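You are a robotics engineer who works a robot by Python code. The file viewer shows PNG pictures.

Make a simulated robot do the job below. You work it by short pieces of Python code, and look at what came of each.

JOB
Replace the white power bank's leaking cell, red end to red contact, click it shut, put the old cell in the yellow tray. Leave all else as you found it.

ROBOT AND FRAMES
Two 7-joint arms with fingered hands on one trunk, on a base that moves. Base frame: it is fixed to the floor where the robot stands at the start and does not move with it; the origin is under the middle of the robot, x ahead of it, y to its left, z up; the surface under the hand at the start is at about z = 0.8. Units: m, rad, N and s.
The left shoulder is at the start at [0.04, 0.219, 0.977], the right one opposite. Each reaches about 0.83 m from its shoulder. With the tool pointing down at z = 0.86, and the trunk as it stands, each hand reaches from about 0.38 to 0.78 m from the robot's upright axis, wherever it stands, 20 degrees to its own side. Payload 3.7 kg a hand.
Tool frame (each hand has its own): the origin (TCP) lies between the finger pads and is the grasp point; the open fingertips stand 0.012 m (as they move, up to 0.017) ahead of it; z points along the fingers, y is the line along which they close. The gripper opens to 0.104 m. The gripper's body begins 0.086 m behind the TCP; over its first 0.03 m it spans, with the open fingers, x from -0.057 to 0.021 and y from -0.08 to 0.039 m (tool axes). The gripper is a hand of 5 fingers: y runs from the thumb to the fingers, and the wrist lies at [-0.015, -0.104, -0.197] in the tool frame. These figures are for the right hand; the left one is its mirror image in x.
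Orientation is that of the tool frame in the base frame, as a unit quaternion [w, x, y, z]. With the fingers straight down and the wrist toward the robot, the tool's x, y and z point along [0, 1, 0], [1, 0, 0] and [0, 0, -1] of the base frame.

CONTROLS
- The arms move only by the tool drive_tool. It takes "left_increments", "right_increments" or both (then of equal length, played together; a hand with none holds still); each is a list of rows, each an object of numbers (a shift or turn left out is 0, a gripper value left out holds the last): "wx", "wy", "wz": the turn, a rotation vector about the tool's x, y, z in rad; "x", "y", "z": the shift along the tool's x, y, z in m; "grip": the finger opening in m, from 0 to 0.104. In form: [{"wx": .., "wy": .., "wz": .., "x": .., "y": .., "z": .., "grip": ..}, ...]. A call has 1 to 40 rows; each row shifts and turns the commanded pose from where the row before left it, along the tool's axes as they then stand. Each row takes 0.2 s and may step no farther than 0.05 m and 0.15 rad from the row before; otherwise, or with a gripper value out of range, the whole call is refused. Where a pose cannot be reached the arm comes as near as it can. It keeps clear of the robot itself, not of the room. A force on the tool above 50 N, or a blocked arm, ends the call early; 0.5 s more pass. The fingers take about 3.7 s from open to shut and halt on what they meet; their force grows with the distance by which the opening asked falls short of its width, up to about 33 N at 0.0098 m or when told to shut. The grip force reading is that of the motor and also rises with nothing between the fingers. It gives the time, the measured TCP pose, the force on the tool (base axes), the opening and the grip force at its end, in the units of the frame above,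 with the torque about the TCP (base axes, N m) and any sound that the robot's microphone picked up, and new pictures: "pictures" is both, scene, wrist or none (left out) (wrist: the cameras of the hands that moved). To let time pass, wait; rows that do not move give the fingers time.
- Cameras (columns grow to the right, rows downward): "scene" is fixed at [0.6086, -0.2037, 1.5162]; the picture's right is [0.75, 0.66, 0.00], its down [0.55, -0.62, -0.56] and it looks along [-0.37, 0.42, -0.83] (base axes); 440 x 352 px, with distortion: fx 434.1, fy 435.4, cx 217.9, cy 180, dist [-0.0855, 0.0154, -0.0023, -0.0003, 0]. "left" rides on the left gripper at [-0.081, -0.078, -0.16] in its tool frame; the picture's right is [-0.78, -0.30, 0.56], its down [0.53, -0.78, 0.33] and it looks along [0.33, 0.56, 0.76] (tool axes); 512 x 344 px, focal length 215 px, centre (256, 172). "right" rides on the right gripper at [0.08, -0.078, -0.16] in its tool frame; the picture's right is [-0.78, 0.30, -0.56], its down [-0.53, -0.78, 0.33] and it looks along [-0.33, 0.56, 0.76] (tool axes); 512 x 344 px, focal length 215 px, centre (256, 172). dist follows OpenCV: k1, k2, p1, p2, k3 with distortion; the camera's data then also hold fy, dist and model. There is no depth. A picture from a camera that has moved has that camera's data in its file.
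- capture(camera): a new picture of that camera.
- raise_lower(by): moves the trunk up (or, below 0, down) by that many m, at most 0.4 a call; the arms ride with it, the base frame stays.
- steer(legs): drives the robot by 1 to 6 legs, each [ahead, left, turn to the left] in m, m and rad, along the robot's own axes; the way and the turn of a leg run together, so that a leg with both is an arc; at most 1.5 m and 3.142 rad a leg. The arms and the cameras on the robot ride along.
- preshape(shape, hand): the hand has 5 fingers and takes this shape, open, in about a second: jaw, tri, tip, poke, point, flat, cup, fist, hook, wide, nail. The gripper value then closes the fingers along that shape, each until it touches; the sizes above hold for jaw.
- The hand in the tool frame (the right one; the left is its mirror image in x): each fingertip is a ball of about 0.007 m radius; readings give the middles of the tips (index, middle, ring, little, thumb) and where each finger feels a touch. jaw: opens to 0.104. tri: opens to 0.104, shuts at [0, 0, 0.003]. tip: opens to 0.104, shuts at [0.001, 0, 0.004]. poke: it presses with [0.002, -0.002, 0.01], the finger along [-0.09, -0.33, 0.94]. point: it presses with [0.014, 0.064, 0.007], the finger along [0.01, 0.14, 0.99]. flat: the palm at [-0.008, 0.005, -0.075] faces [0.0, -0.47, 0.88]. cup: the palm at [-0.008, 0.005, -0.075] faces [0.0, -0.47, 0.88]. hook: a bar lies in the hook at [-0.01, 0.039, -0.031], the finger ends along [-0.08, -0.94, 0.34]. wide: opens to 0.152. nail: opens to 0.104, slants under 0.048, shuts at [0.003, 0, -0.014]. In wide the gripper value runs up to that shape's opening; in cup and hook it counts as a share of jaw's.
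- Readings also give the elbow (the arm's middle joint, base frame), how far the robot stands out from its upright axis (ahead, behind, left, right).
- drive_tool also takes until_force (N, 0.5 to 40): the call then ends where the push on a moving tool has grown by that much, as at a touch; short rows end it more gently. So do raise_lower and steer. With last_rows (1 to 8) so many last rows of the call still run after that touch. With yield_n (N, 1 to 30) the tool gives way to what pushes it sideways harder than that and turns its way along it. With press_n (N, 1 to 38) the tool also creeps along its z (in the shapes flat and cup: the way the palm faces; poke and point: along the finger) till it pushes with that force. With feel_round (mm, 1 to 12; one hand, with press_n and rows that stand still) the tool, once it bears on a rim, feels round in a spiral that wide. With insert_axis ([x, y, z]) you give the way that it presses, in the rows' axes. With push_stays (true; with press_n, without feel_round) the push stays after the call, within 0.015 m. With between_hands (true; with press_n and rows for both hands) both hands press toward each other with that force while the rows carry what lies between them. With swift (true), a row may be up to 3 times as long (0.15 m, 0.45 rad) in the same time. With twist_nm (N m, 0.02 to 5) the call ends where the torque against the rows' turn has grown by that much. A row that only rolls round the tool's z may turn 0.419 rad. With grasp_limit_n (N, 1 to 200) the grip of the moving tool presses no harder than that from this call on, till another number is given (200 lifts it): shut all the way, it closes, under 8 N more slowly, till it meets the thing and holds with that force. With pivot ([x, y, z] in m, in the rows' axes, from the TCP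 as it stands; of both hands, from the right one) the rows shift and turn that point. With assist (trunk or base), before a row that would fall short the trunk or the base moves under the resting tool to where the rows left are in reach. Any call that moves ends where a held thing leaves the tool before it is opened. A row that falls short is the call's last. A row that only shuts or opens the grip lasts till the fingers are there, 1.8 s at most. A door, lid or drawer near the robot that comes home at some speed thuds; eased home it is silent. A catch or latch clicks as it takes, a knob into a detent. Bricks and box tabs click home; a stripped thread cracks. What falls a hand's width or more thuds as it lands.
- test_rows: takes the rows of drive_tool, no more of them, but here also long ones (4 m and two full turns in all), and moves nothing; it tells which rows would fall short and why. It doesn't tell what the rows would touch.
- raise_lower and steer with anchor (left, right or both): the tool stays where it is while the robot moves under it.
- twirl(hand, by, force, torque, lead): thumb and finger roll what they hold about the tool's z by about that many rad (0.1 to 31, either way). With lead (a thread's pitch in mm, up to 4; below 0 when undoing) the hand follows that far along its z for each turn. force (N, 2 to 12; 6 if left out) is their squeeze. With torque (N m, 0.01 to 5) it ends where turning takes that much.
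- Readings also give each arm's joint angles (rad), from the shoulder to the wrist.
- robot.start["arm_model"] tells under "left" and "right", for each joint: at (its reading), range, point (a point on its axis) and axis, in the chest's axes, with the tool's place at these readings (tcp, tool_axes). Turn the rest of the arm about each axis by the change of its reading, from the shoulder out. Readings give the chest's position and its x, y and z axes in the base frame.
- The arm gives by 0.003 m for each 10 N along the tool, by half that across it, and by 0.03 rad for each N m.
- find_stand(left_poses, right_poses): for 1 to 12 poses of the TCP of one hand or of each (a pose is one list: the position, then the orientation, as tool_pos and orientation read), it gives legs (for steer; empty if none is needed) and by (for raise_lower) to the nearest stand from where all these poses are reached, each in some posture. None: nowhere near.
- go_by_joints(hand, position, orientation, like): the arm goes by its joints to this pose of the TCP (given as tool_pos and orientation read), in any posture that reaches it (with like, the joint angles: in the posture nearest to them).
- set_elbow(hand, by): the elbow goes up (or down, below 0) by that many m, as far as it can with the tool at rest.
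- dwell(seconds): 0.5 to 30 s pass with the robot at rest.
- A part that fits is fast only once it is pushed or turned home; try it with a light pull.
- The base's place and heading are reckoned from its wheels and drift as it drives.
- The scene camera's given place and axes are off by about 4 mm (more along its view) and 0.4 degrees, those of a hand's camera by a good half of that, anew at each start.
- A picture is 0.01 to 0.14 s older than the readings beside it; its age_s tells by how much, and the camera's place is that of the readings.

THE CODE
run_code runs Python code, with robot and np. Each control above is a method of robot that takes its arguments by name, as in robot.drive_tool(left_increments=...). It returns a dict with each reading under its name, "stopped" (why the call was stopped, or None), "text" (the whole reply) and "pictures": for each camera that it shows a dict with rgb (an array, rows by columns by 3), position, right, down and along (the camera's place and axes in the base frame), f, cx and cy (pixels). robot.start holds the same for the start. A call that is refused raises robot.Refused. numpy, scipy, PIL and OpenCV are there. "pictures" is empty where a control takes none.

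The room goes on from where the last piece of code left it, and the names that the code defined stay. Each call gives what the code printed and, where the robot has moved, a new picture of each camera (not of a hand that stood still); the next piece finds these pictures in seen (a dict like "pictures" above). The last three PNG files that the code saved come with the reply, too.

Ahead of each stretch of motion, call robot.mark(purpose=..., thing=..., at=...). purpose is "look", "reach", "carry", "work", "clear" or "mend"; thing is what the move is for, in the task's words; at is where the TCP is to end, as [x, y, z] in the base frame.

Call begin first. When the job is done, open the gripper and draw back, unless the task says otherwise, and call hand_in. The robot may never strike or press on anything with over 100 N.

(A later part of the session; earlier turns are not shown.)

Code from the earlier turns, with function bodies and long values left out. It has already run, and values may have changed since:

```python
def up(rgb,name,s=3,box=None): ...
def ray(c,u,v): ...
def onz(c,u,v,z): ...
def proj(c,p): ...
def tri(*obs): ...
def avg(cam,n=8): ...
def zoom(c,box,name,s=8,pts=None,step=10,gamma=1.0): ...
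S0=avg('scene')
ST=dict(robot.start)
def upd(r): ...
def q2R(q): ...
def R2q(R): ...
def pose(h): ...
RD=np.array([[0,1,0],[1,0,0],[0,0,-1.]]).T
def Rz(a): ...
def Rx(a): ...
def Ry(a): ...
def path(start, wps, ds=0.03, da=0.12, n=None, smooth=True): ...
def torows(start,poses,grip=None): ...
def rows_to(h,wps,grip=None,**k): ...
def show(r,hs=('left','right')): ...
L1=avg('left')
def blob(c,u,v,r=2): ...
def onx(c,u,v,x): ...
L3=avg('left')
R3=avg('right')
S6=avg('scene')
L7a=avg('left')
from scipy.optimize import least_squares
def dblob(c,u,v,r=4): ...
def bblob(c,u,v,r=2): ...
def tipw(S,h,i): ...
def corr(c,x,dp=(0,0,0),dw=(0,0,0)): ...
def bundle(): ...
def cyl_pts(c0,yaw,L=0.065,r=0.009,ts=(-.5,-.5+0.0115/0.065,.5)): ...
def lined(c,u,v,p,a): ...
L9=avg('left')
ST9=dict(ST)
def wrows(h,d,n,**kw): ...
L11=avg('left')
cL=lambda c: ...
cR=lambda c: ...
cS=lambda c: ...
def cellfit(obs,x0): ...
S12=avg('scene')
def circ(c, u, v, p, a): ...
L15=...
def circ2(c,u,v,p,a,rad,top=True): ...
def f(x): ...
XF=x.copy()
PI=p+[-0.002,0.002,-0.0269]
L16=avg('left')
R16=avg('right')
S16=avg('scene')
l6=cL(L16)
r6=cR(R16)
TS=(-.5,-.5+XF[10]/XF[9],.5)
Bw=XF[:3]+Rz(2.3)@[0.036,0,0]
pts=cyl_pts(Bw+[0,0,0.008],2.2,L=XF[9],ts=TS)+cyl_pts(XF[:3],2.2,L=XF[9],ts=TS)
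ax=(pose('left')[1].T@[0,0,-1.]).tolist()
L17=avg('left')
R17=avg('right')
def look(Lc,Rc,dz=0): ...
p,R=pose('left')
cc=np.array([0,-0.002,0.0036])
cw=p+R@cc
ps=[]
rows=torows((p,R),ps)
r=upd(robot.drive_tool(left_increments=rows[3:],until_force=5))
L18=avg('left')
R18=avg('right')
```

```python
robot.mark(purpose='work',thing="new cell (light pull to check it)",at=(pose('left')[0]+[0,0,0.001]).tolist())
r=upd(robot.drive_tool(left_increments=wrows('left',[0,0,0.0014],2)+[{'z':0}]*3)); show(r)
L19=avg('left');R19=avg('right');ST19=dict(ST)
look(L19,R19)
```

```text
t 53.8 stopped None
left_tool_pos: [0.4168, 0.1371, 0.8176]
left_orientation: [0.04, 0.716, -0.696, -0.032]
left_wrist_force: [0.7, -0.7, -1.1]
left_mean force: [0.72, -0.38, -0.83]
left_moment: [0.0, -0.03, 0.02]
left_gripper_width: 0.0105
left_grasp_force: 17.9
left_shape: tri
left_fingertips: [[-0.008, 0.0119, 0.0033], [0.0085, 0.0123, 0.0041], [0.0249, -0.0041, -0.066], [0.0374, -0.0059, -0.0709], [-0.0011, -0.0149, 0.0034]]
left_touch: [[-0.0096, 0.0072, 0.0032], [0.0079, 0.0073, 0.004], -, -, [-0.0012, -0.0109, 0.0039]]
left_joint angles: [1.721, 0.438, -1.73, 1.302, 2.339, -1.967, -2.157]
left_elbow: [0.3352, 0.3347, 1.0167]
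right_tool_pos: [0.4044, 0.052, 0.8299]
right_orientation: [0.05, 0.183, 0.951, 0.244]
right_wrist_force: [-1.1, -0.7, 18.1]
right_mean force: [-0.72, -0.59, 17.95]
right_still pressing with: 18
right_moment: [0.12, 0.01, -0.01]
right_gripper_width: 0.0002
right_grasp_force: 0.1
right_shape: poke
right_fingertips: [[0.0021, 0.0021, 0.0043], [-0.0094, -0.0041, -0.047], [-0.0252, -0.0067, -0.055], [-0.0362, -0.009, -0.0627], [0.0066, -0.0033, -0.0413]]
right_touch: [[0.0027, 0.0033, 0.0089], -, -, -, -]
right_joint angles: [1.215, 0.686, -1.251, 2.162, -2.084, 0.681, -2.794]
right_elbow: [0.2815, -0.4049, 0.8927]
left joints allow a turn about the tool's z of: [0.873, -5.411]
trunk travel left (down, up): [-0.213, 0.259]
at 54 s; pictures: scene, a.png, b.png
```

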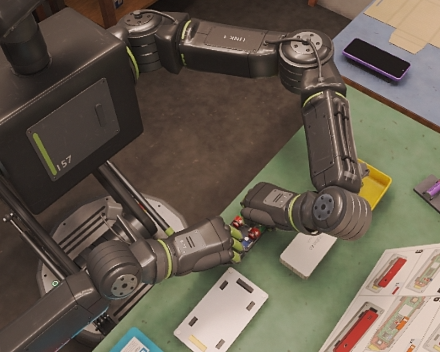

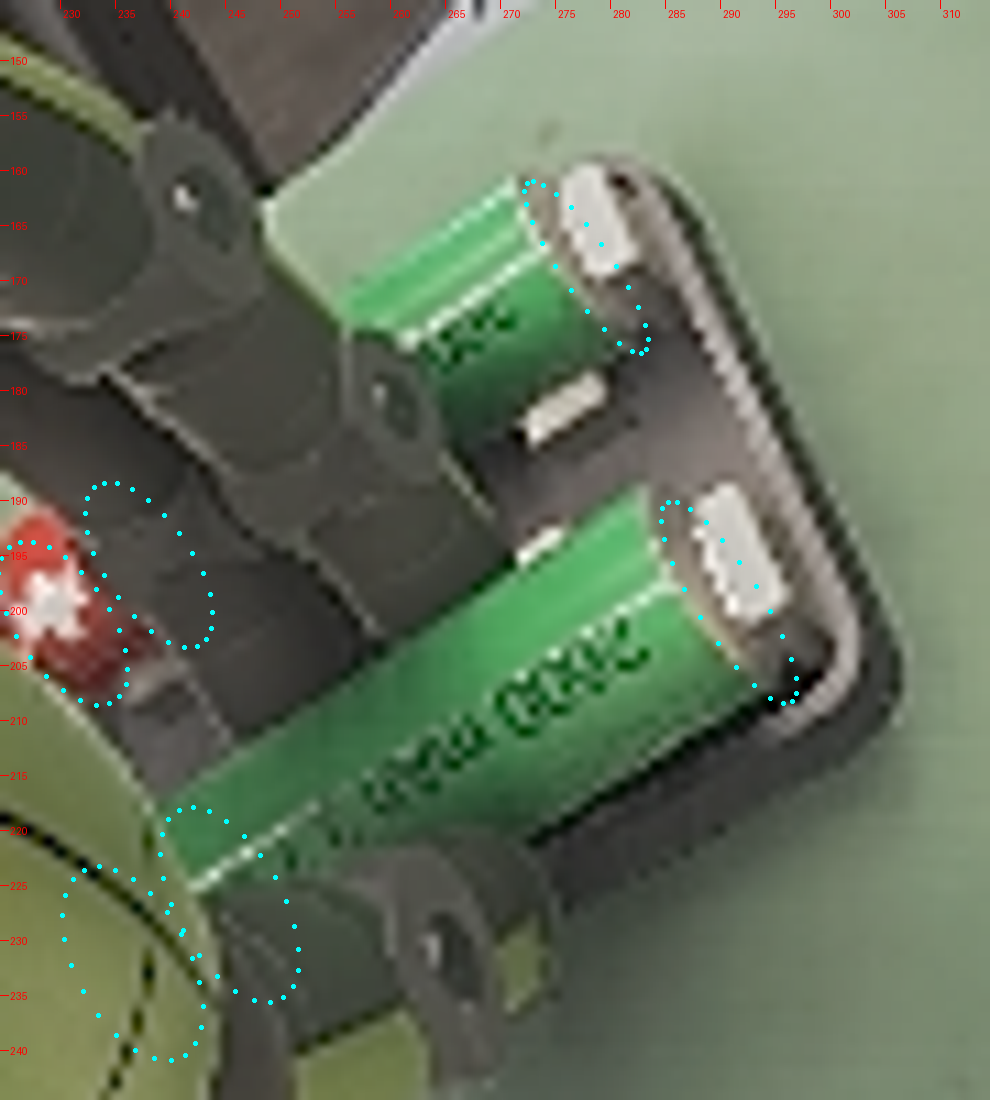

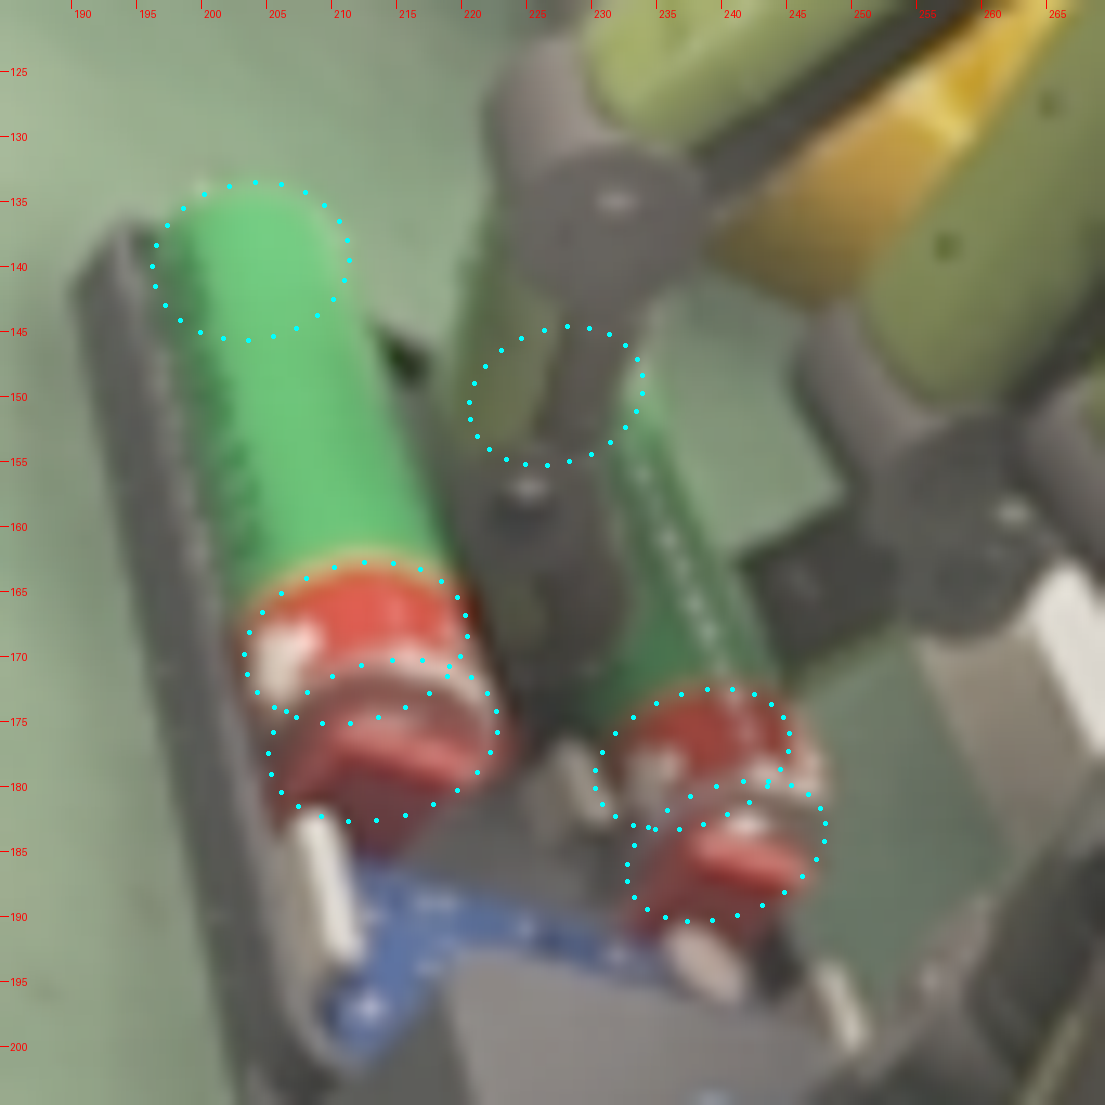

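```python
r=upd(robot.drive_tool(left_increments=wrows('left',[0,0,0.0006],1)+[{'z':0}]*2)); show(r,('left',))
R20=avg('right',4); zoom(R20,(185,120,270,205),'b.png',13,gamma=0.6,step=5)
from scipy.ndimage import map_coordinates
def fit_rect(c,x0,z,W=0.060,Ln=0.106,free=False,rng=4,sides=(0,1,2,3),thr=12,Rm=None):
    # fit top face of the white cover: bright inside, darker outside
    g=c['rgb'].astype(float)[:,:,2]; x=np.array(list(x0)+[W,Ln],float)
    def P(x,s,t):
        W_,L_=x[3:5]; q=[(W_/2,t*(L_/2-.009)),(-W_/2,t*(L_/2-.009)),(t*(W_/2-.009),L_/2),(t*(W_/2-.009),-L_/2)][s]
        return np.array([x[0],x[1],z])+Rz(x[2])@[q[0],q[1],0]
    for it in range(3):
        O=[]; cen=proj(c,[x[0],x[1],z])
        for s in sides:
            for t in np.linspace(-1,1,21):
                a=proj(c,P(x,s,t)); b=proj(c,P(x,s,t+.01)); n=np.array([b[1]-a[1],a[0]-b[0]]); n/=np.linalg.norm(n)
                if n@(a-cen)<0: n=-n
                if not(6<a[0]<g.shape[1]-6 and 6<a[1]<g.shape[0]-6): continue
                k=np.arange(-rng,rng+.01,.25) if it==0 else np.arange(-2,2.01,.25)
                v=lambda kk:map_coordinates(g,[a[1]+kk*n[1],a[0]+kk*n[0]],order=1)
                d=v(k-.7)-v(k+.7); i=d.argmax()
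                if d[i]>thr and 0<i<len(k)-1 and v(k[i:i+1]-2)[0]>110: O.append((s,t,a+k[i]*n,n))
        def f(y):
            xx=np.r_[y,x[len(y):]]; return [(proj(c,P(xx,s,t))-u)@n for s,t,u,n in O]
        m=5 if free else 3
        sol=least_squares(f,x[:m],x_scale=[1e-3,1e-3,1,1e-3,1e-3][:m],loss='cauchy',f_scale=0.4); x[:m]=sol.x
    return x,[sum(o[0]==s for o in O) for s in range(4)],np.median(np.abs(sol.fun))
print('L11',fit_rect(cL(L11),(0.512,0.1555,2),0.8165,free=True,rng=6))
print('S12',fit_rect(cS(S12),(0.512,0.1555,2),0.8165,free=True))
print('S0 ',fit_rect(cS(S0),(0.4,0.121,2),0.8255,free=True))
print('L1 ',fit_rect(cL(L1),(0.4,0.121,2),0.8255,free=True))
print('L3 ',fit_rect(cL(L3),(0.4,0.121,2),0.8255,sides=(0,1,3)))
print('L7a',fit_rect(cL(L7a),(0.512,0.1555,2),0.8165,sides=(0,1,3)))
print('L15',fit_rect(cL(L15),(0.512,0.1555,2),0.8165,rng=6))
```

```text
t 54.5 stopped None
left_tool_pos: [0.4175, 0.1378, 0.8182]
left_orientation: [0.04, 0.716, -0.696, -0.032]
left_wrist_force: [-0.7, -0.8, -2.9]
left_mean force: [0.69, -0.72, -2.48]
left_moment: [0.01, -0.03, 0.01]
left_gripper_width: 0.0105
left_grasp_force: 18.5
left_shape: tri
left_fingertips: [[-0.008, 0.0119, 0.0033], [0.0085, 0.0123, 0.0041], [0.0249, -0.0041, -0.066], [0.0374, -0.0059, -0.0709], [-0.0011, -0.0149, 0.0034]]
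left_touch: [[-0.0098, 0.0079, 0.0041], [0.0078, 0.0072, 0.0046], -, -, [-0.0013, -0.0107, 0.0032]]
left_joint angles: [1.721, 0.438, -1.728, 1.304, 2.339, -1.969, -2.155]
left_elbow: [0.3352, 0.3347, 1.0167]
left joints allow a turn about the tool's z of: [0.873, -5.411]
trunk travel left (down, up): [-0.213, 0.259]
L11 (array([0.5113, 0.1548, 1.8788, 0.0603, 0.104 ]), [21, 16, 21, 7], np.float64(0.16086634845882442))
S12 (array([0.5115, 0.1533, 1.3709, 0.0602, 0.1038]), [21, 21, 21, 21], np.float64(0.06768178163381192))
S0  (array([0.4004, 0.1204, 1.8593, 0.0601, 0.1032]), [21, 21, 21, 21], np.float64(0.026676940096562234))
L1  (array([0.3991, 0.1199, 2.3819, 0.0603, 0.1006]), [21, 15, 12, 21], np.float64(0.0432897839911211))
L3  (array([0.3995, 0.1221, 2.1468, 0.06  , 0.106 ]), [17, 8, 0, 20], np.float64(0.037607641557989784))
L7a (array([0.5114, 0.1556, 1.9526, 0.06  , 0.106 ]), [11, 10, 0, 21], np.float64(0.24304938370494442))
L15 (array([0.51  , 0.154 , 1.9356, 0.06  , 0.106 ]), [0, 21, 0, 12], np.float64(0.06613338653725036))
at 55 s; pictures: scene, b.png
```

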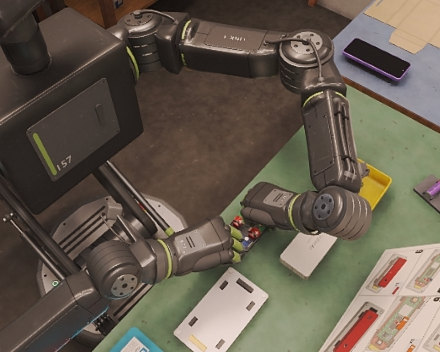

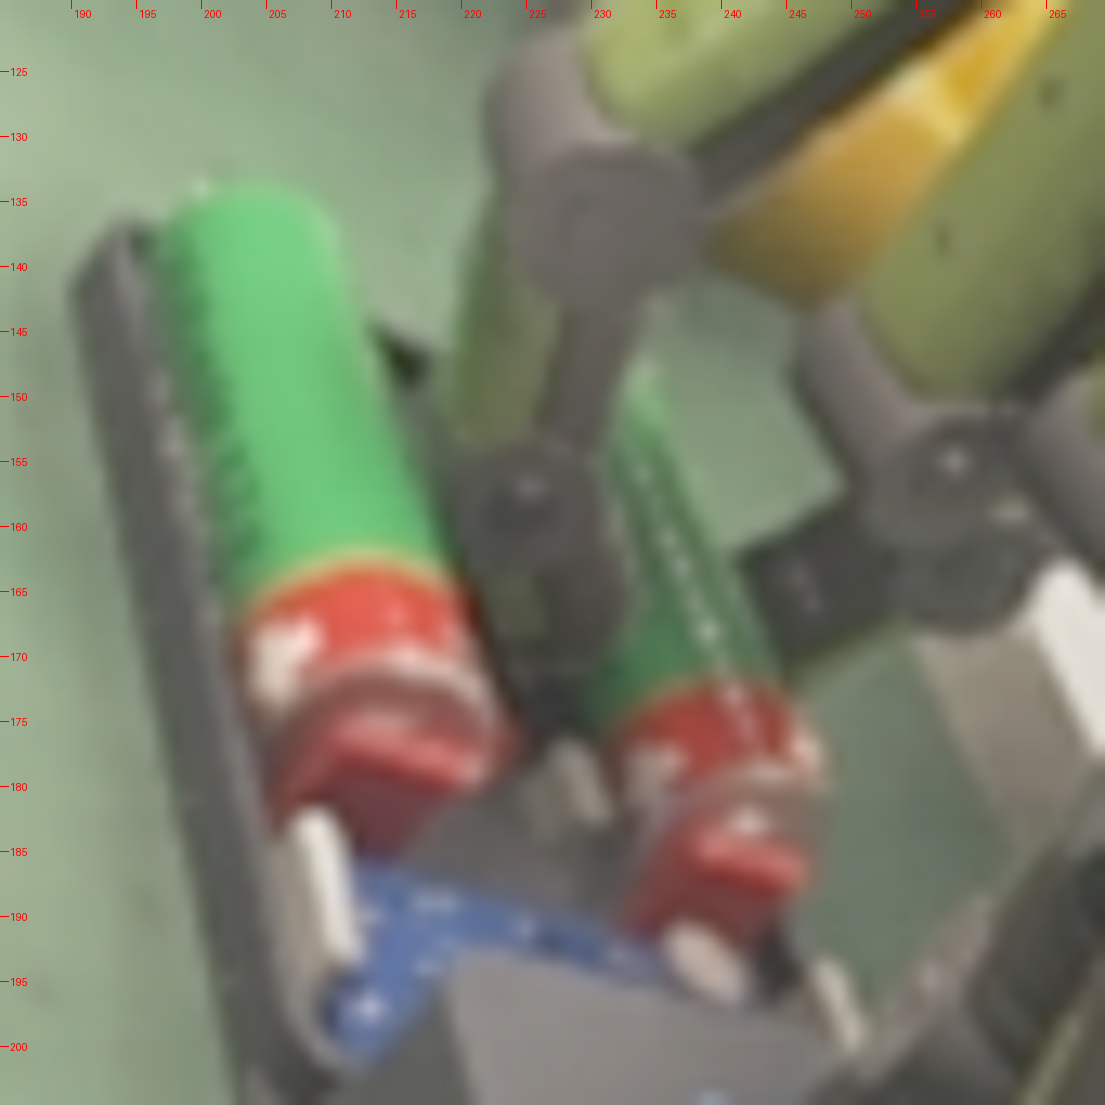

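```python
p,R=pose('left')
robot.mark(purpose='clear',thing="new cell",at=(p+[0.001,0,0.03]).tolist())
r=upd(robot.drive_tool(left_increments=wrows('left',[0.0008,0,-0.0005],1,grip=0.019)+[{'grip':0.019}]*2)); show(r,('left',))
r=upd(robot.drive_tool(left_increments=wrows('left',[0,0,0.006],2)+wrows('left',[0,0,0.022],2))); show(r,('left',))
RL2=Rz(1.9)@RD
PG=np.array([0.5115,0.1545,0.8143])
wp=[([0.425,0.147,0.862],Rz(-165)@RD@Rx(-3)),([0.465,0.175,0.872],Rz(-90)@RD),([0.507,0.158,0.86],Rz(-5)@RD),(PG+[0,0,0.03],RL2)]
rows=rows_to('left',wp,ds=0.02,da=0.165,grip=0.074)
print(len(rows),max(np.linalg.norm([r['wx'],r['wy'],r['wz']]) for r in rows))
print(robot.test_rows(left_increments=rows+[{'z':0.03}])['text'])
L21=avg('left',4);R21=avg('right',4); look(L21,R21)
```

```text
t 56.0 stopped None
left_tool_pos: [0.4177, 0.138, 0.817]
left_orientation: [0.04, 0.716, -0.696, -0.032]
left_wrist_force: [-0.5, 1.5, 1.2]
left_mean force: [-0.2, -0.02, 0.13]
left_moment: [-0.03, 0.01, 0.04]
left_gripper_width: 0.0193
left_grasp_force: 0.1
left_shape: tri
left_fingertips: [[-0.0078, 0.0165, 0.0044], [0.0079, 0.0171, 0.0042], [0.0247, -0.0045, -0.0595], [0.0361, -0.008, -0.0637], [-0.0003, -0.018, 0.003]]
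left_joint angles: [1.721, 0.436, -1.728, 1.297, 2.337, -1.972, -2.159]
left_elbow: [0.3314, 0.3334, 1.0183]
left joints allow a turn about the tool's z of: [0.873, -5.411]
trunk travel left (down, up): [-0.213, 0.259]
t 57.4 stopped None
left_tool_pos: [0.4181, 0.1384, 0.847]
left_orientation: [0.04, 0.716, -0.696, -0.032]
left_wrist_force: [-0.1, -0.2, -0.1]
left_moment: [-0.02, 0.0, 0.04]
left_gripper_width: 0.0194
left_grasp_force: 0.0
left_shape: tri
left_fingertips: [[-0.0078, 0.0165, 0.0044], [0.0086, 0.0172, 0.0037], [0.0239, -0.0069, -0.056], [0.0366, -0.0082, -0.0624], [-0.0003, -0.018, 0.003]]
left_joint angles: [1.772, 0.429, -1.723, 1.283, 2.382, -2.011, -2.14]
left_elbow: [0.3303, 0.3338, 1.0326]
left joints allow a turn about the tool's z of: [0.873, -5.411]
trunk travel left (down, up): [-0.213, 0.259]
24 0.14151093440005483
every row is in reach
left fingertips at the last pose, as now bent (base frame): [[0.528, 0.147, 0.81], [0.528, 0.164, 0.81], [0.503, 0.179, 0.87], [0.502, 0.191, 0.876], [0.493, 0.154, 0.811]]
at 57 s; pictures: scene, left, a.png, b.png
```

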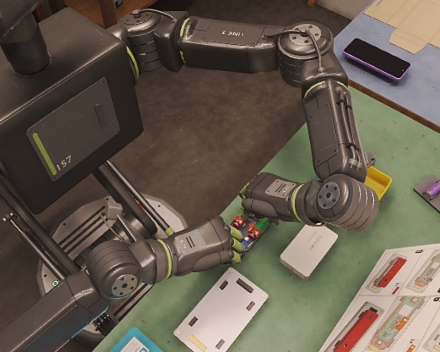

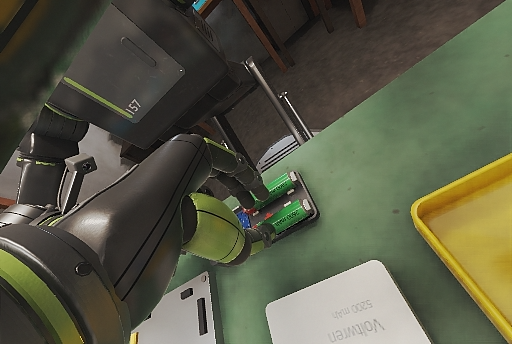

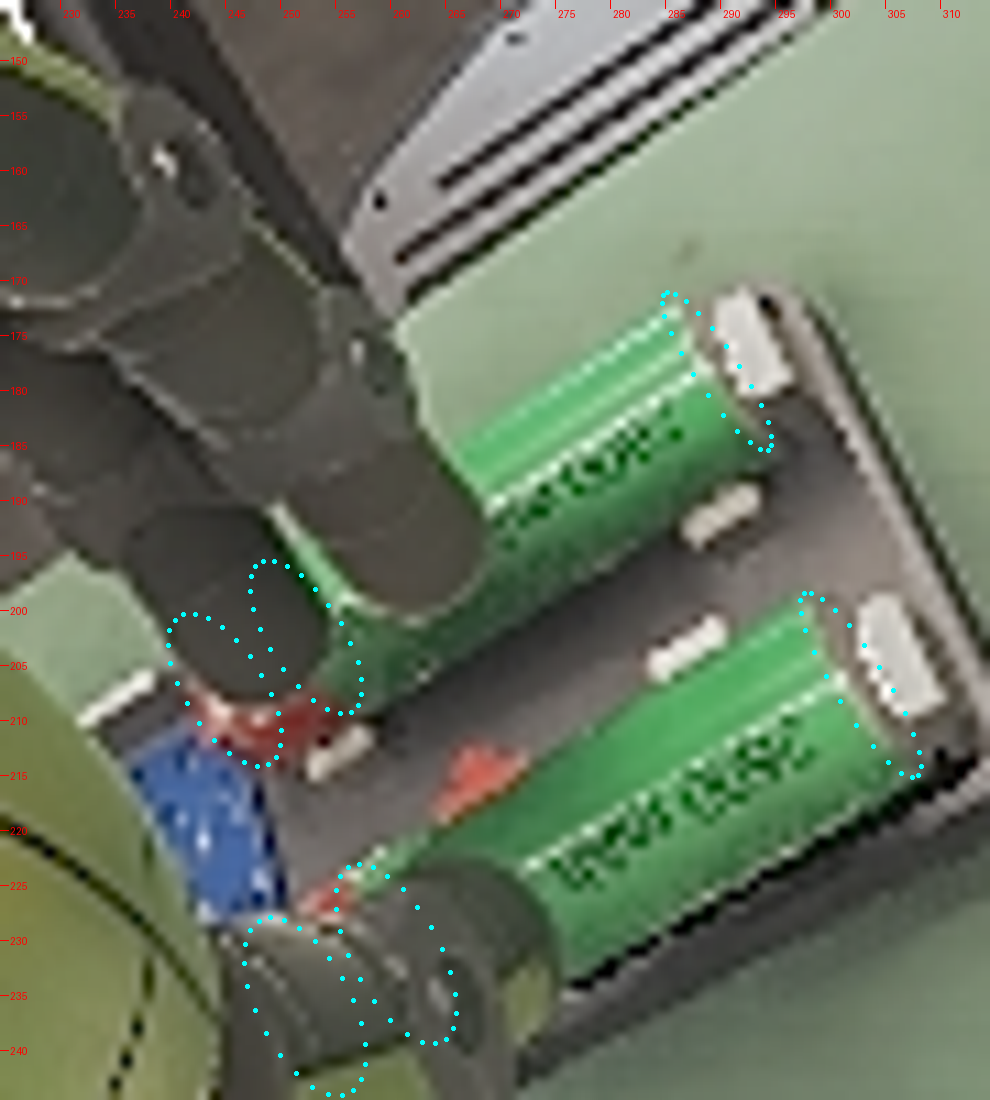

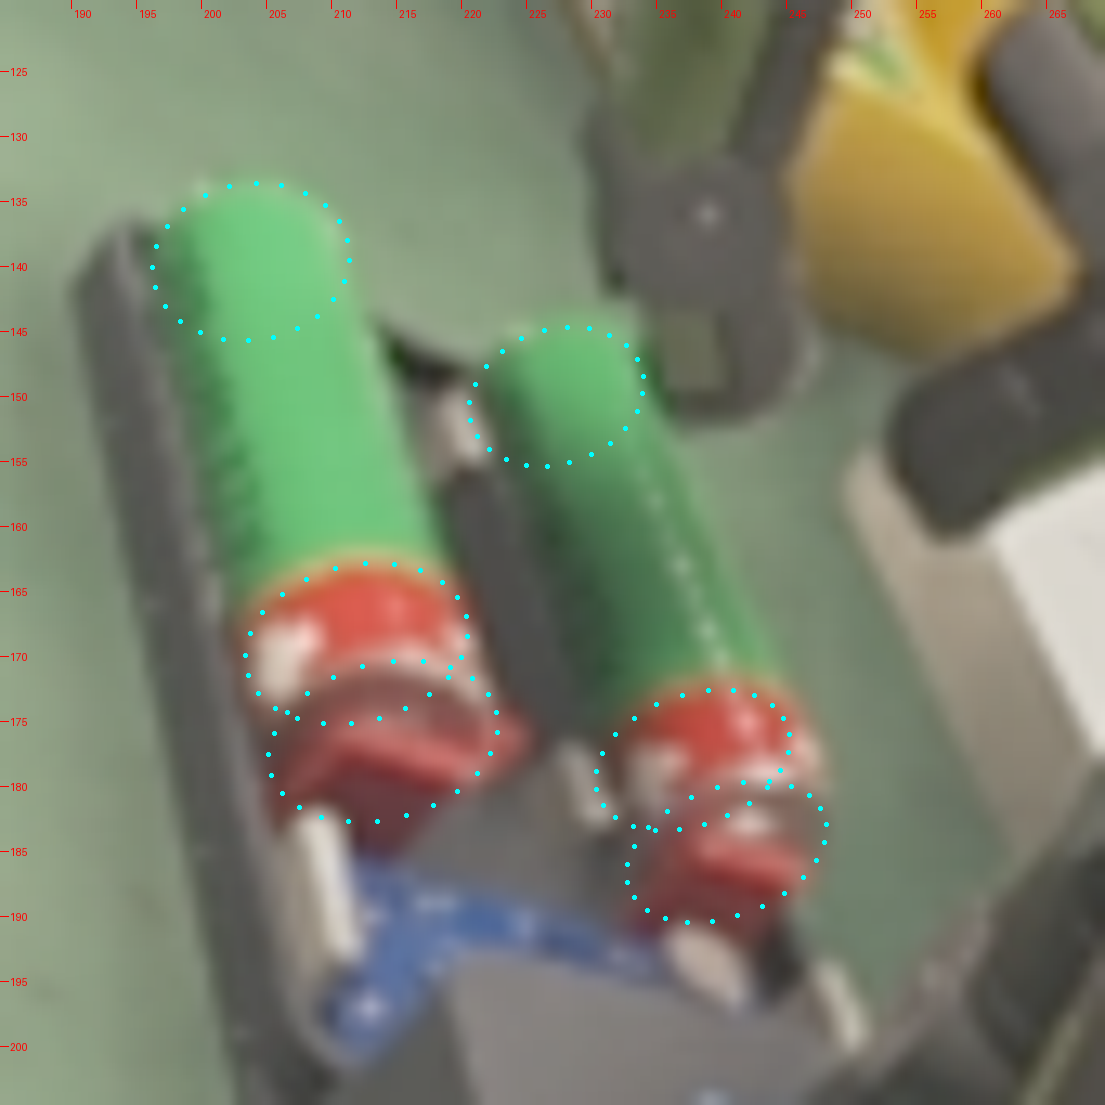

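```python
robot.mark(purpose='reach',thing="white power bank's cover",at=PG.tolist())
r=upd(robot.drive_tool(left_increments=rows)); print(r['stopped'],r['left_tool_pos'],r['left_gripper_width'])
L22=avg('left',4);S22=avg('scene');R22=avg('right',4)
x,n,e=fit_rect(cL(L22),(0.5113,0.1545,1.9),0.8165,Ln=0.1035,sides=(0,1,3)); print(x,n,e)
if not r['stopped'] and np.linalg.norm(x[:2]-PG[:2])<0.003 and r['left_gripper_width']>0.07:
    r=upd(robot.drive_tool(left_increments=rows_to('left',[(PG,RL2)],ds=0.006,smooth=False),until_force=4)); print(r['stopped'],r['left_tool_pos'])
    if not r['stopped']:
        r=upd(robot.drive_tool(left_increments=[{'grip':0.044},{'z':0}],grasp_limit_n=20)); show(r)
L23=avg('left');ST23=dict(ST)
zoom(L23,(200,130,370,300),'a.png',6,gamma=0.6)
zoom(S22,(225,190,290,260),'b.png',16,gamma=0.8)
```

```text
None [0.512, 0.1559, 0.8439] 0.0745
[0.5127 0.1542 1.6186 0.06   0.1035] [21, 14, 0, 21] 0.08693716977554064
None [0.5103, 0.1539, 0.8141]
t 65.7 stopped None
left_tool_pos: [0.5102, 0.1535, 0.8136]
left_orientation: [-0.001, 0.697, 0.717, 0.001]
left_wrist_force: [0.0, -0.1, -0.1]
left_mean force: [0.05, 0.18, 0.03]
left_moment: [-0.01, 0.01, -0.01]
left_gripper_width: 0.0518
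left_grasp_force: 19.4
left_shape: tri
left_fingertips: [[-0.0094, 0.0348, 0.0038], [0.0095, 0.0342, 0.0046], [0.025, -0.0066, -0.0622], [0.0369, -0.0072, -0.0666], [0.0, -0.0346, 0.0026]]
left_touch: [[-0.0079, 0.0299, 0.0044], [0.0096, 0.0285, 0.0045], -, -, [0.0006, -0.0313, 0.0025]]
left_joint angles: [2.136, 0.674, -2.162, 1.97, 1.22, -1.035, 1.438]
left_elbow: [0.2633, 0.404, 1.1052]
right_tool_pos: [0.4043, 0.0521, 0.8298]
right_orientation: [0.05, 0.182, 0.951, 0.244]
right_wrist_force: [-0.8, -0.8, 17.0]
right_mean force: [-0.21, -1.09, 18.05]
right_still pressing with: 18
right_moment: [0.14, -0.01, 0.03]
right_gripper_width: 0.0002
right_grasp_force: 0.1
right_shape: poke
right_fingertips: [[0.0025, 0.0039, 0.0045], [-0.0094, -0.0041, -0.047], [-0.0252, -0.0067, -0.055], [-0.0362, -0.009, -0.0627], [0.0066, -0.0033, -0.0413]]
right_touch: [[0.003, 0.004, 0.0084], -, -, -, -]
right_joint angles: [1.213, 0.688, -1.253, 2.162, -2.086, 0.679, -2.794]
right_elbow: [0.2815, -0.4049, 0.8927]
left joints allow a turn about the tool's z of: [3.491, -2.443]
trunk travel left (down, up): [-0.213, 0.259]
at 66 s; pictures: scene, left, a.png, b.png
```

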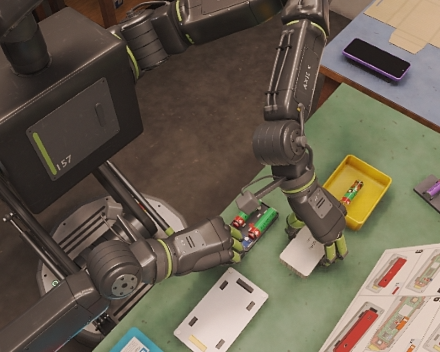

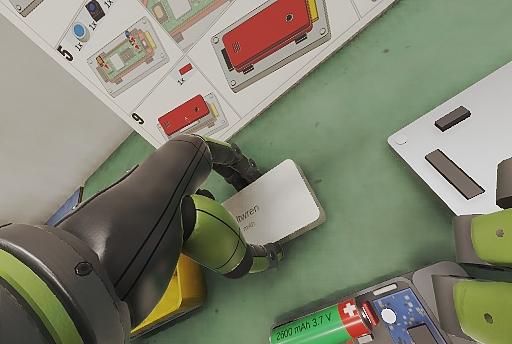

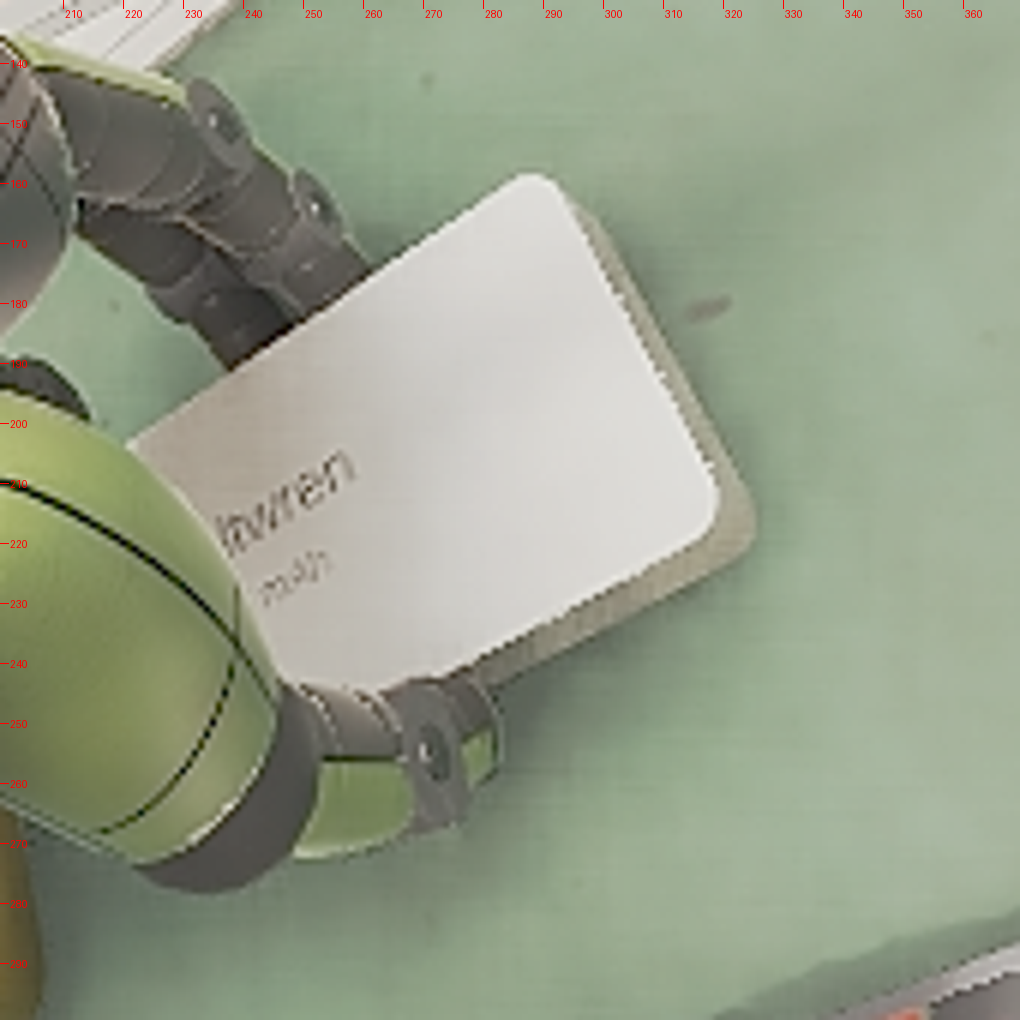

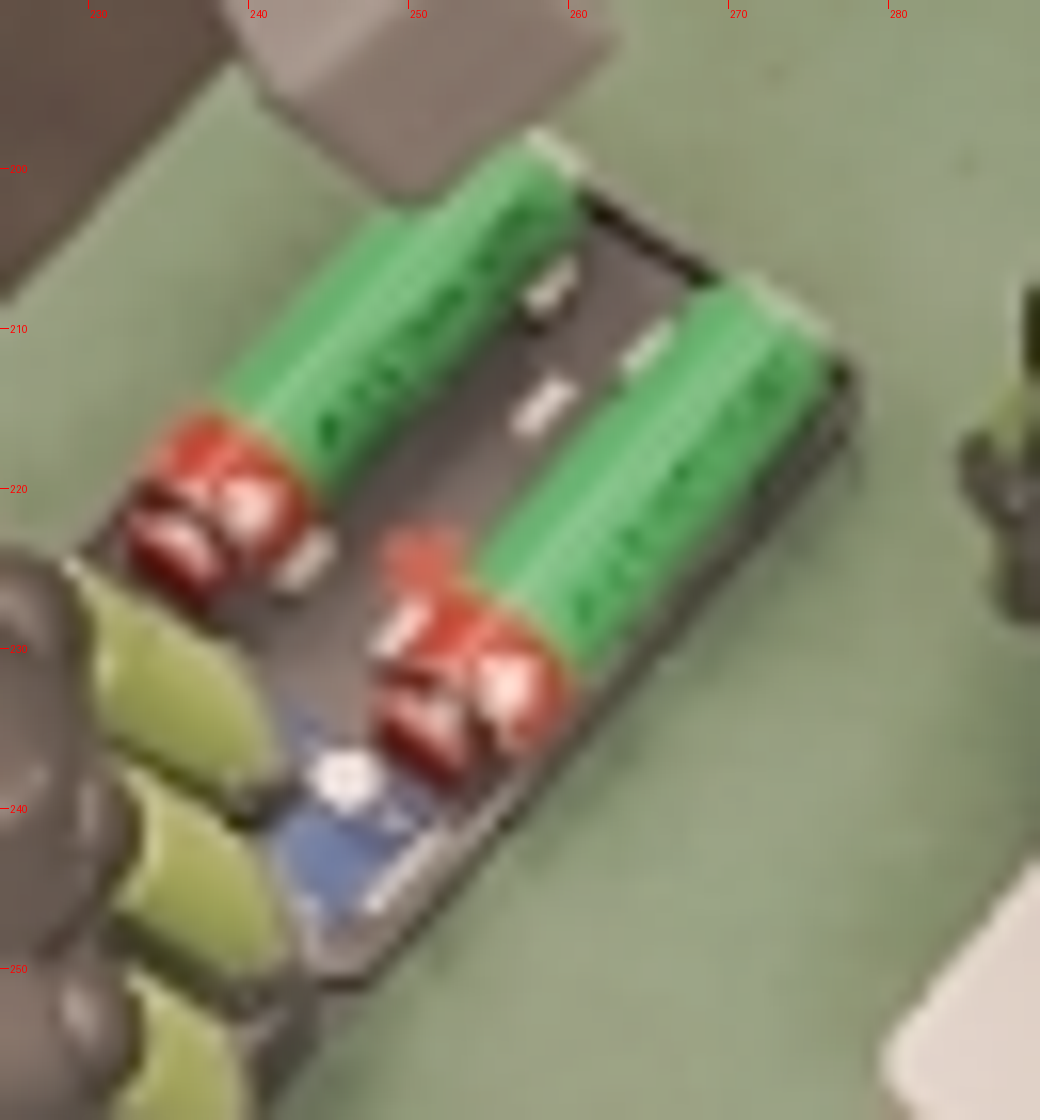

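```python
PB=np.array([0.4008,0.122,0.8226]); RB=Rz(2.1)@RD
robot.mark(purpose='carry',thing="white power bank's cover",at=PB.tolist())
r=upd(robot.drive_tool(left_increments=rows_to('left',[([0.51,0.1535,0.838],RL2),([0.49,0.149,0.853],RL2),([0.42,0.131,0.853],RB),(PB+[0,0.001,0.021],RB)],ds=0.018))); show(r)
L24=avg('left');R24=avg('right');S24=avg('scene');ST24=dict(ST)
zoom(L24,(210,140,370,280),'a.png',7,gamma=0.6)
zoom(R24,(180,100,290,245),'b.png',8,gamma=0.6)
zoom(S24,(215,180,300,265),'c.png',12,gamma=0.8)
```

```text
t 68.3 stopped None
left_tool_pos: [0.4013, 0.1224, 0.845]
left_orientation: [-0.001, 0.693, 0.721, 0.001]
left_wrist_force: [0.2, 0.0, -0.3]
left_moment: [0.03, 0.01, -0.01]
left_gripper_width: 0.0516
left_grasp_force: 20.1
left_shape: tri
left_fingertips: [[-0.0094, 0.0348, 0.0038], [0.0095, 0.0342, 0.0046], [0.0253, -0.0045, -0.0652], [0.0372, -0.0063, -0.07], [0.0, -0.0346, 0.0026]]
left_touch: [[-0.0093, 0.0303, 0.0043], [0.0095, 0.0292, 0.0038], -, -, [0.0, -0.0309, 0.003]]
left_joint angles: [2.302, 0.674, -2.087, 2.332, 1.292, -1.218, 1.723]
left_elbow: [0.2378, 0.4056, 1.1391]
right_tool_pos: [0.4043, 0.0521, 0.8298]
right_orientation: [0.051, 0.182, 0.951, 0.244]
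right_wrist_force: [-0.1, -2.1, 16.6]
right_still pressing with: 18
right_moment: [0.15, -0.04, -0.02]
right_gripper_width: 0.0002
right_grasp_force: 0.1
right_shape: poke
right_fingertips: [[0.0015, 0.0024, 0.0037], [-0.0094, -0.0041, -0.047], [-0.0252, -0.0067, -0.055], [-0.0362, -0.009, -0.0627], [0.0066, -0.0033, -0.0413]]
right_touch: [[0.003, 0.0036, 0.0094], -, -, -, -]
right_joint angles: [1.215, 0.686, -1.251, 2.162, -2.086, 0.681, -2.794]
right_elbow: [0.2815, -0.4049, 0.8927]
left joints allow a turn about the tool's z of: [4.189, -2.094]
trunk travel left (down, up): [-0.213, 0.259]
at 68 s; pictures: scene, left, a.png, b.png, c.png
```

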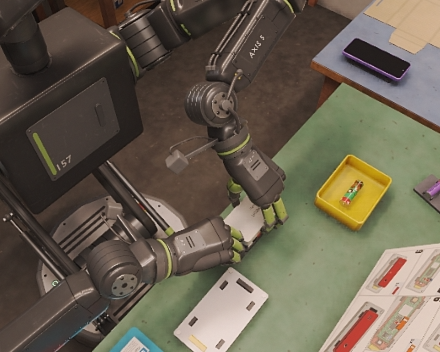

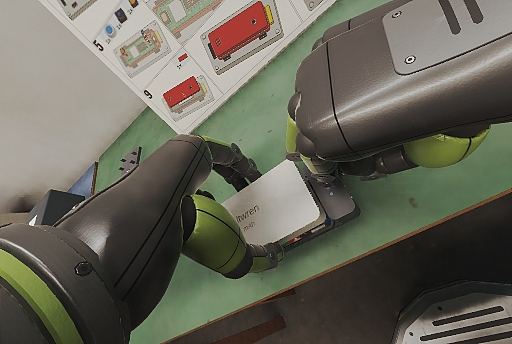

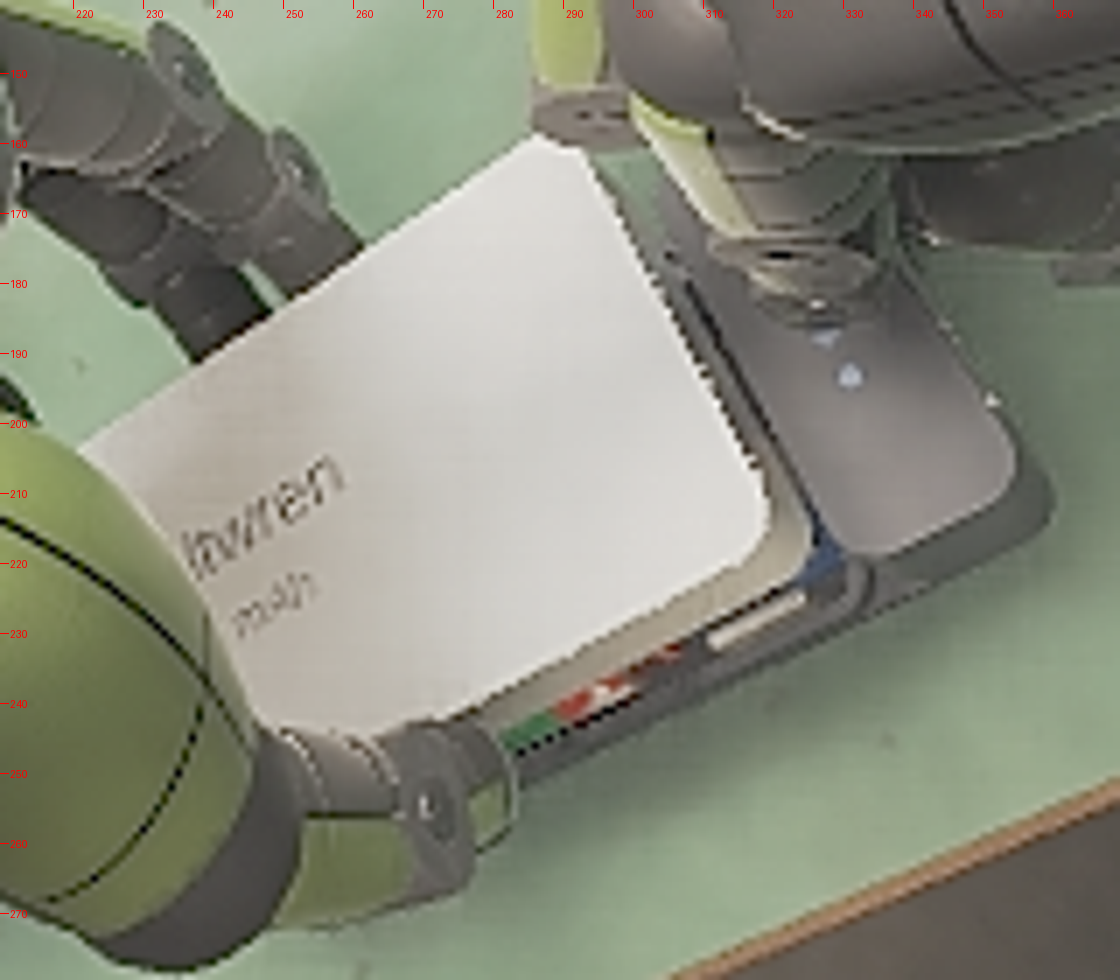

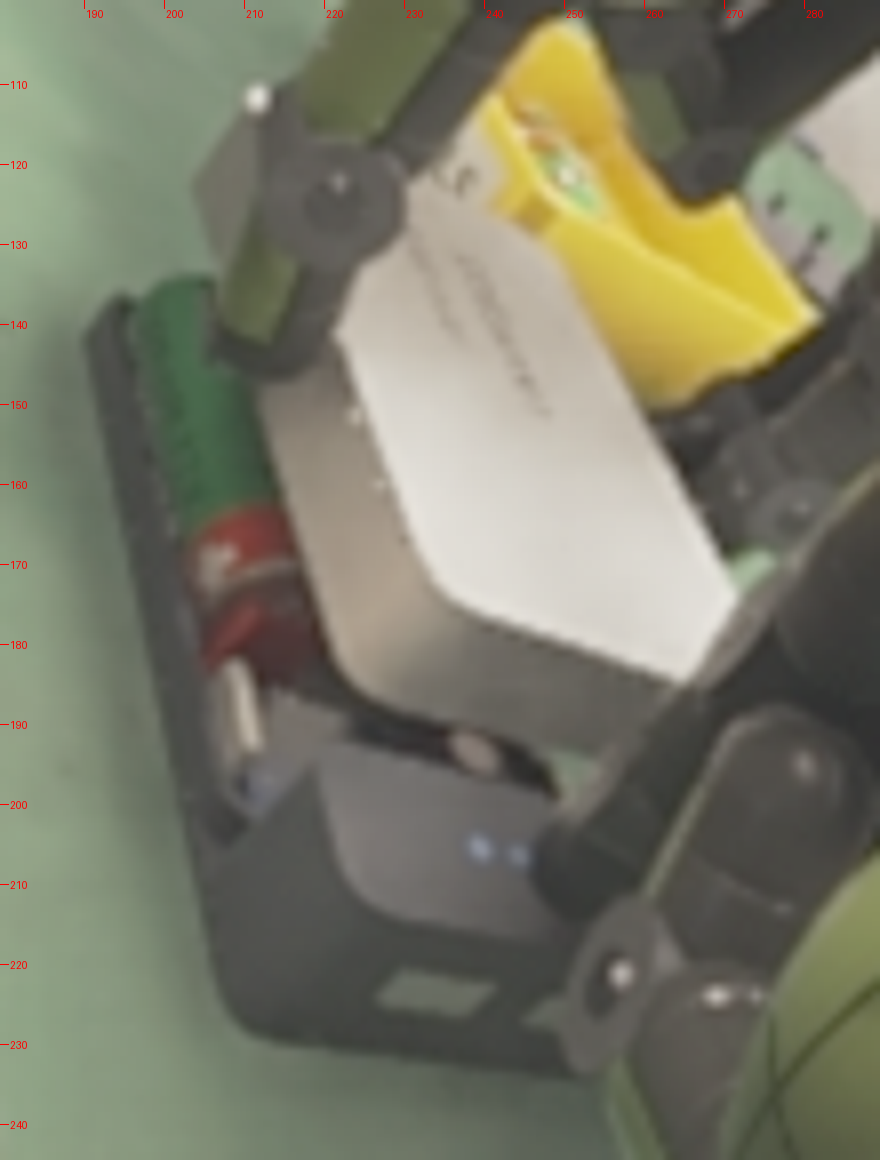

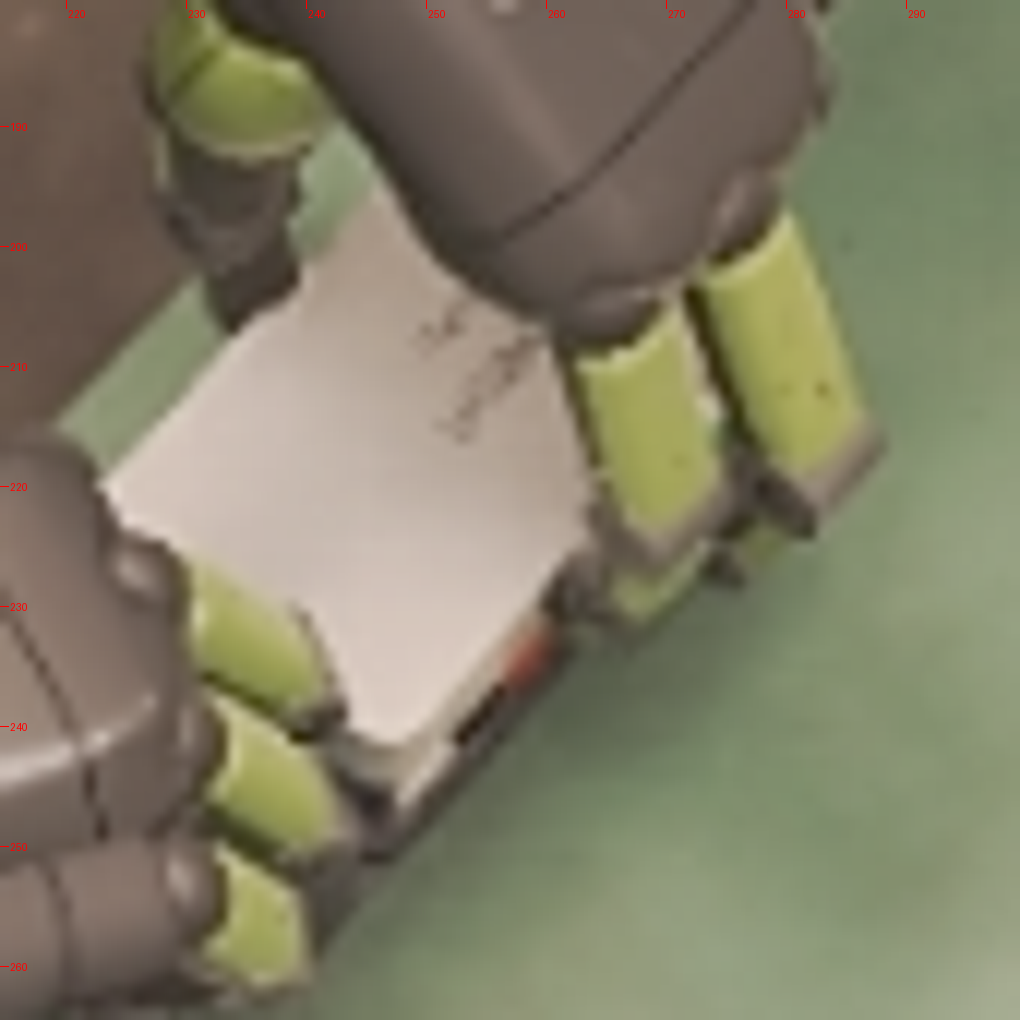

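```python
def camtcp(c):
    A=np.array([c['right'],c['down'],c['along']]).T
    A0=q2R(ST9['left_orientation']).T@np.array([L9['right'],L9['down'],L9['along']]).T
    R=A@A0.T; return c['position']-R@[-0.0826,-0.0775,-0.160]
print(camtcp(L3),camtcp(L23),camtcp(L24))
zt=0.8165+camtcp(L24)[2]-camtcp(L23)[2]; print(zt)
for dz in (-0.001,0,0.001):
  for nm,c0,u0,c1,u1 in (('L',cL(L3),(318,188),cL(L24),(331,193.2)),('R',cR(R3),(237.6,207.6),cR(R24),(239.5,205.3))):
    a,n,e=fit_rect(c0,(0.4,0.121,2),0.8255,Ln=0.1035,sides=(0,1,3)); la=onz(c0,*bblob(c0,*u0),0.825)
    b,n2,e2=fit_rect(c1,(0.4003,0.123,2),zt+dz,Ln=0.1035,sides=(0,1,3)); lb=onz(c1,*bblob(c1,*u1),0.825)
    print(dz,nm,a[:3],la,b[:3],lb,n,n2,'corr',(a[:2]-la[:2])-(b[:2]-lb[:2]),a[2]-b[2])
print(fit_rect(cS(S24),(0.4003,0.123,2),zt,Ln=0.1035,sides=(0,1,3),rng=2))
for c in (S6,S22):
    c=cS(c); print(onz(c,*bblob(c,245.6,238.5,3),0.8088),onz(c,*bblob(c,258,215.3,2),0.803))
```

```text
[0.4001 0.1163 0.8217] [0.5088 0.1529 0.8137] [0.3996 0.122  0.845 ]
0.8478185459571281
-0.001 L [0.3996 0.1208 1.9998] [0.3931 0.0572 0.825 ] [0.4006 0.1229 2.2118] [0.393  0.0594 0.825 ] [18, 9, 0, 20] [19, 10, 0, 21] corr [-0.0011  0.0002] -0.21200702090566392
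-0.001 R [0.3996 0.1217 2.1294] [0.3934 0.059  0.825 ] [0.4005 0.1243 2.3131] [0.3925 0.0604 0.825 ] [14, 9, 0, 16] [18, 10, 0, 15] corr [-0.0017 -0.0013] -0.1836726464393421
0 L [0.3996 0.1208 1.9998] [0.3931 0.0572 0.825 ] [0.4    0.1226 2.5334] [0.393  0.0594 0.825 ] [18, 9, 0, 20] [19, 10, 0, 21] corr [-0.0005  0.0004] -0.5336435971368949
0 R [0.3996 0.1217 2.1294] [0.3934 0.059  0.825 ] [0.3988 0.1229 2.8893] [0.3925 0.0604 0.825 ] [14, 9, 0, 16] [18, 10, 0, 15] corr [-0.      0.0001] -0.759899324591732
0.001 L [0.3996 0.1208 1.9998] [0.3931 0.0572 0.825 ] [0.3994 0.1224 2.8454] [0.393  0.0594 0.825 ] [18, 9, 0, 20] [18, 10, 0, 21] corr [0.0001 0.0006] -0.8456064837784283
0.001 R [0.3996 0.1217 2.1294] [0.3934 0.059  0.825 ] [0.3974 0.1215 3.1722] [0.3925 0.0604 0.825 ] [14, 9, 0, 16] [18, 10, 0, 15] corr [0.0014 0.0015] -1.0427817841129077
(array([0.4015, 0.1296, 2.3807, 0.06  , 0.1035]), [7, 14, 0, 17], np.float64(0.2708183855324591))
[0.4161 0.0917 0.8088] [0.4008 0.1467 0.803 ]
[0.4159 0.0938 0.8088] [0.4008 0.1493 0.803 ]
at 68 s; pictures: none, as the robot has not moved
```

```python
p,R=pose('left'); R2_=Rz(-0.4)@R; q=p+[-0.0003,0.0003,0]
r=upd(robot.drive_tool(left_increments=torows((p,R),[(q-[0,0,z],R2_) for z in (0.003,0.007,0.011,0.014,0.017,0.019,0.021,0.023,0.025)]),until_force=6)); show(r)
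L25=avg('left');R25=avg('right');ST25=dict(ST)
zoom(L25,(200,130,370,300),'a.png',6,gamma=0.6)
zoom(R25,(170,100,300,250),'b.png',7,gamma=0.6)
```

```text
t 69.9 stopped stopped in row 6 (left hand): the force on the tool changed by as much as was asked; the commanded pose now lies on the row's line, as far along as the tool got
left_tool_pos: [0.4002, 0.1221, 0.8334]
left_orientation: [0.001, 0.697, 0.717, 0.001]
left_wrist_force: [0.6, 0.6, 1.8]
left_moment: [-0.07, 0.02, 0.04]
left_gripper_width: 0.0513
left_grasp_force: 19.6
left_shape: tri
left_fingertips: [[-0.0087, 0.0326, 0.004], [0.0095, 0.0342, 0.0046], [0.0253, -0.0045, -0.0652], [0.0372, -0.0063, -0.07], [-0.0005, -0.0363, 0.0032]]
left_touch: [[-0.0085, 0.0289, 0.0045], [0.0088, 0.0295, 0.0041], -, -, [-0.0006, -0.0302, 0.004]]
left_joint angles: [2.269, 0.675, -2.098, 2.342, 1.244, -1.211, 1.742]
left_elbow: [0.2426, 0.405, 1.1344]
right_tool_pos: [0.4042, 0.052, 0.8298]
right_orientation: [0.051, 0.182, 0.951, 0.244]
right_wrist_force: [0.7, -1.4, 17.3]
right_still pressing with: 18
right_moment: [0.11, -0.02, -0.01]
right_gripper_width: 0.0002
right_grasp_force: 0.1
right_shape: poke
right_fingertips: [[0.0017, 0.0047, 0.0039], [-0.0094, -0.0041, -0.047], [-0.0252, -0.0067, -0.055], [-0.0362, -0.009, -0.0627], [0.0066, -0.0033, -0.0413]]
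right_touch: [[0.0027, 0.004, 0.0089], -, -, -, -]
right_joint angles: [1.215, 0.686, -1.251, 2.162, -2.086, 0.681, -2.794]
right_elbow: [0.2815, -0.4049, 0.8927]
left joints allow a turn about the tool's z of: [4.189, -2.094]
trunk travel left (down, up): [-0.213, 0.259]
stopped in row 6 (left hand): the force on the tool changed by as much as was asked; the commanded pose now lies on the row's line, as far along as the tool got
at 70 s; pictures: scene, left, a.png, b.png
```

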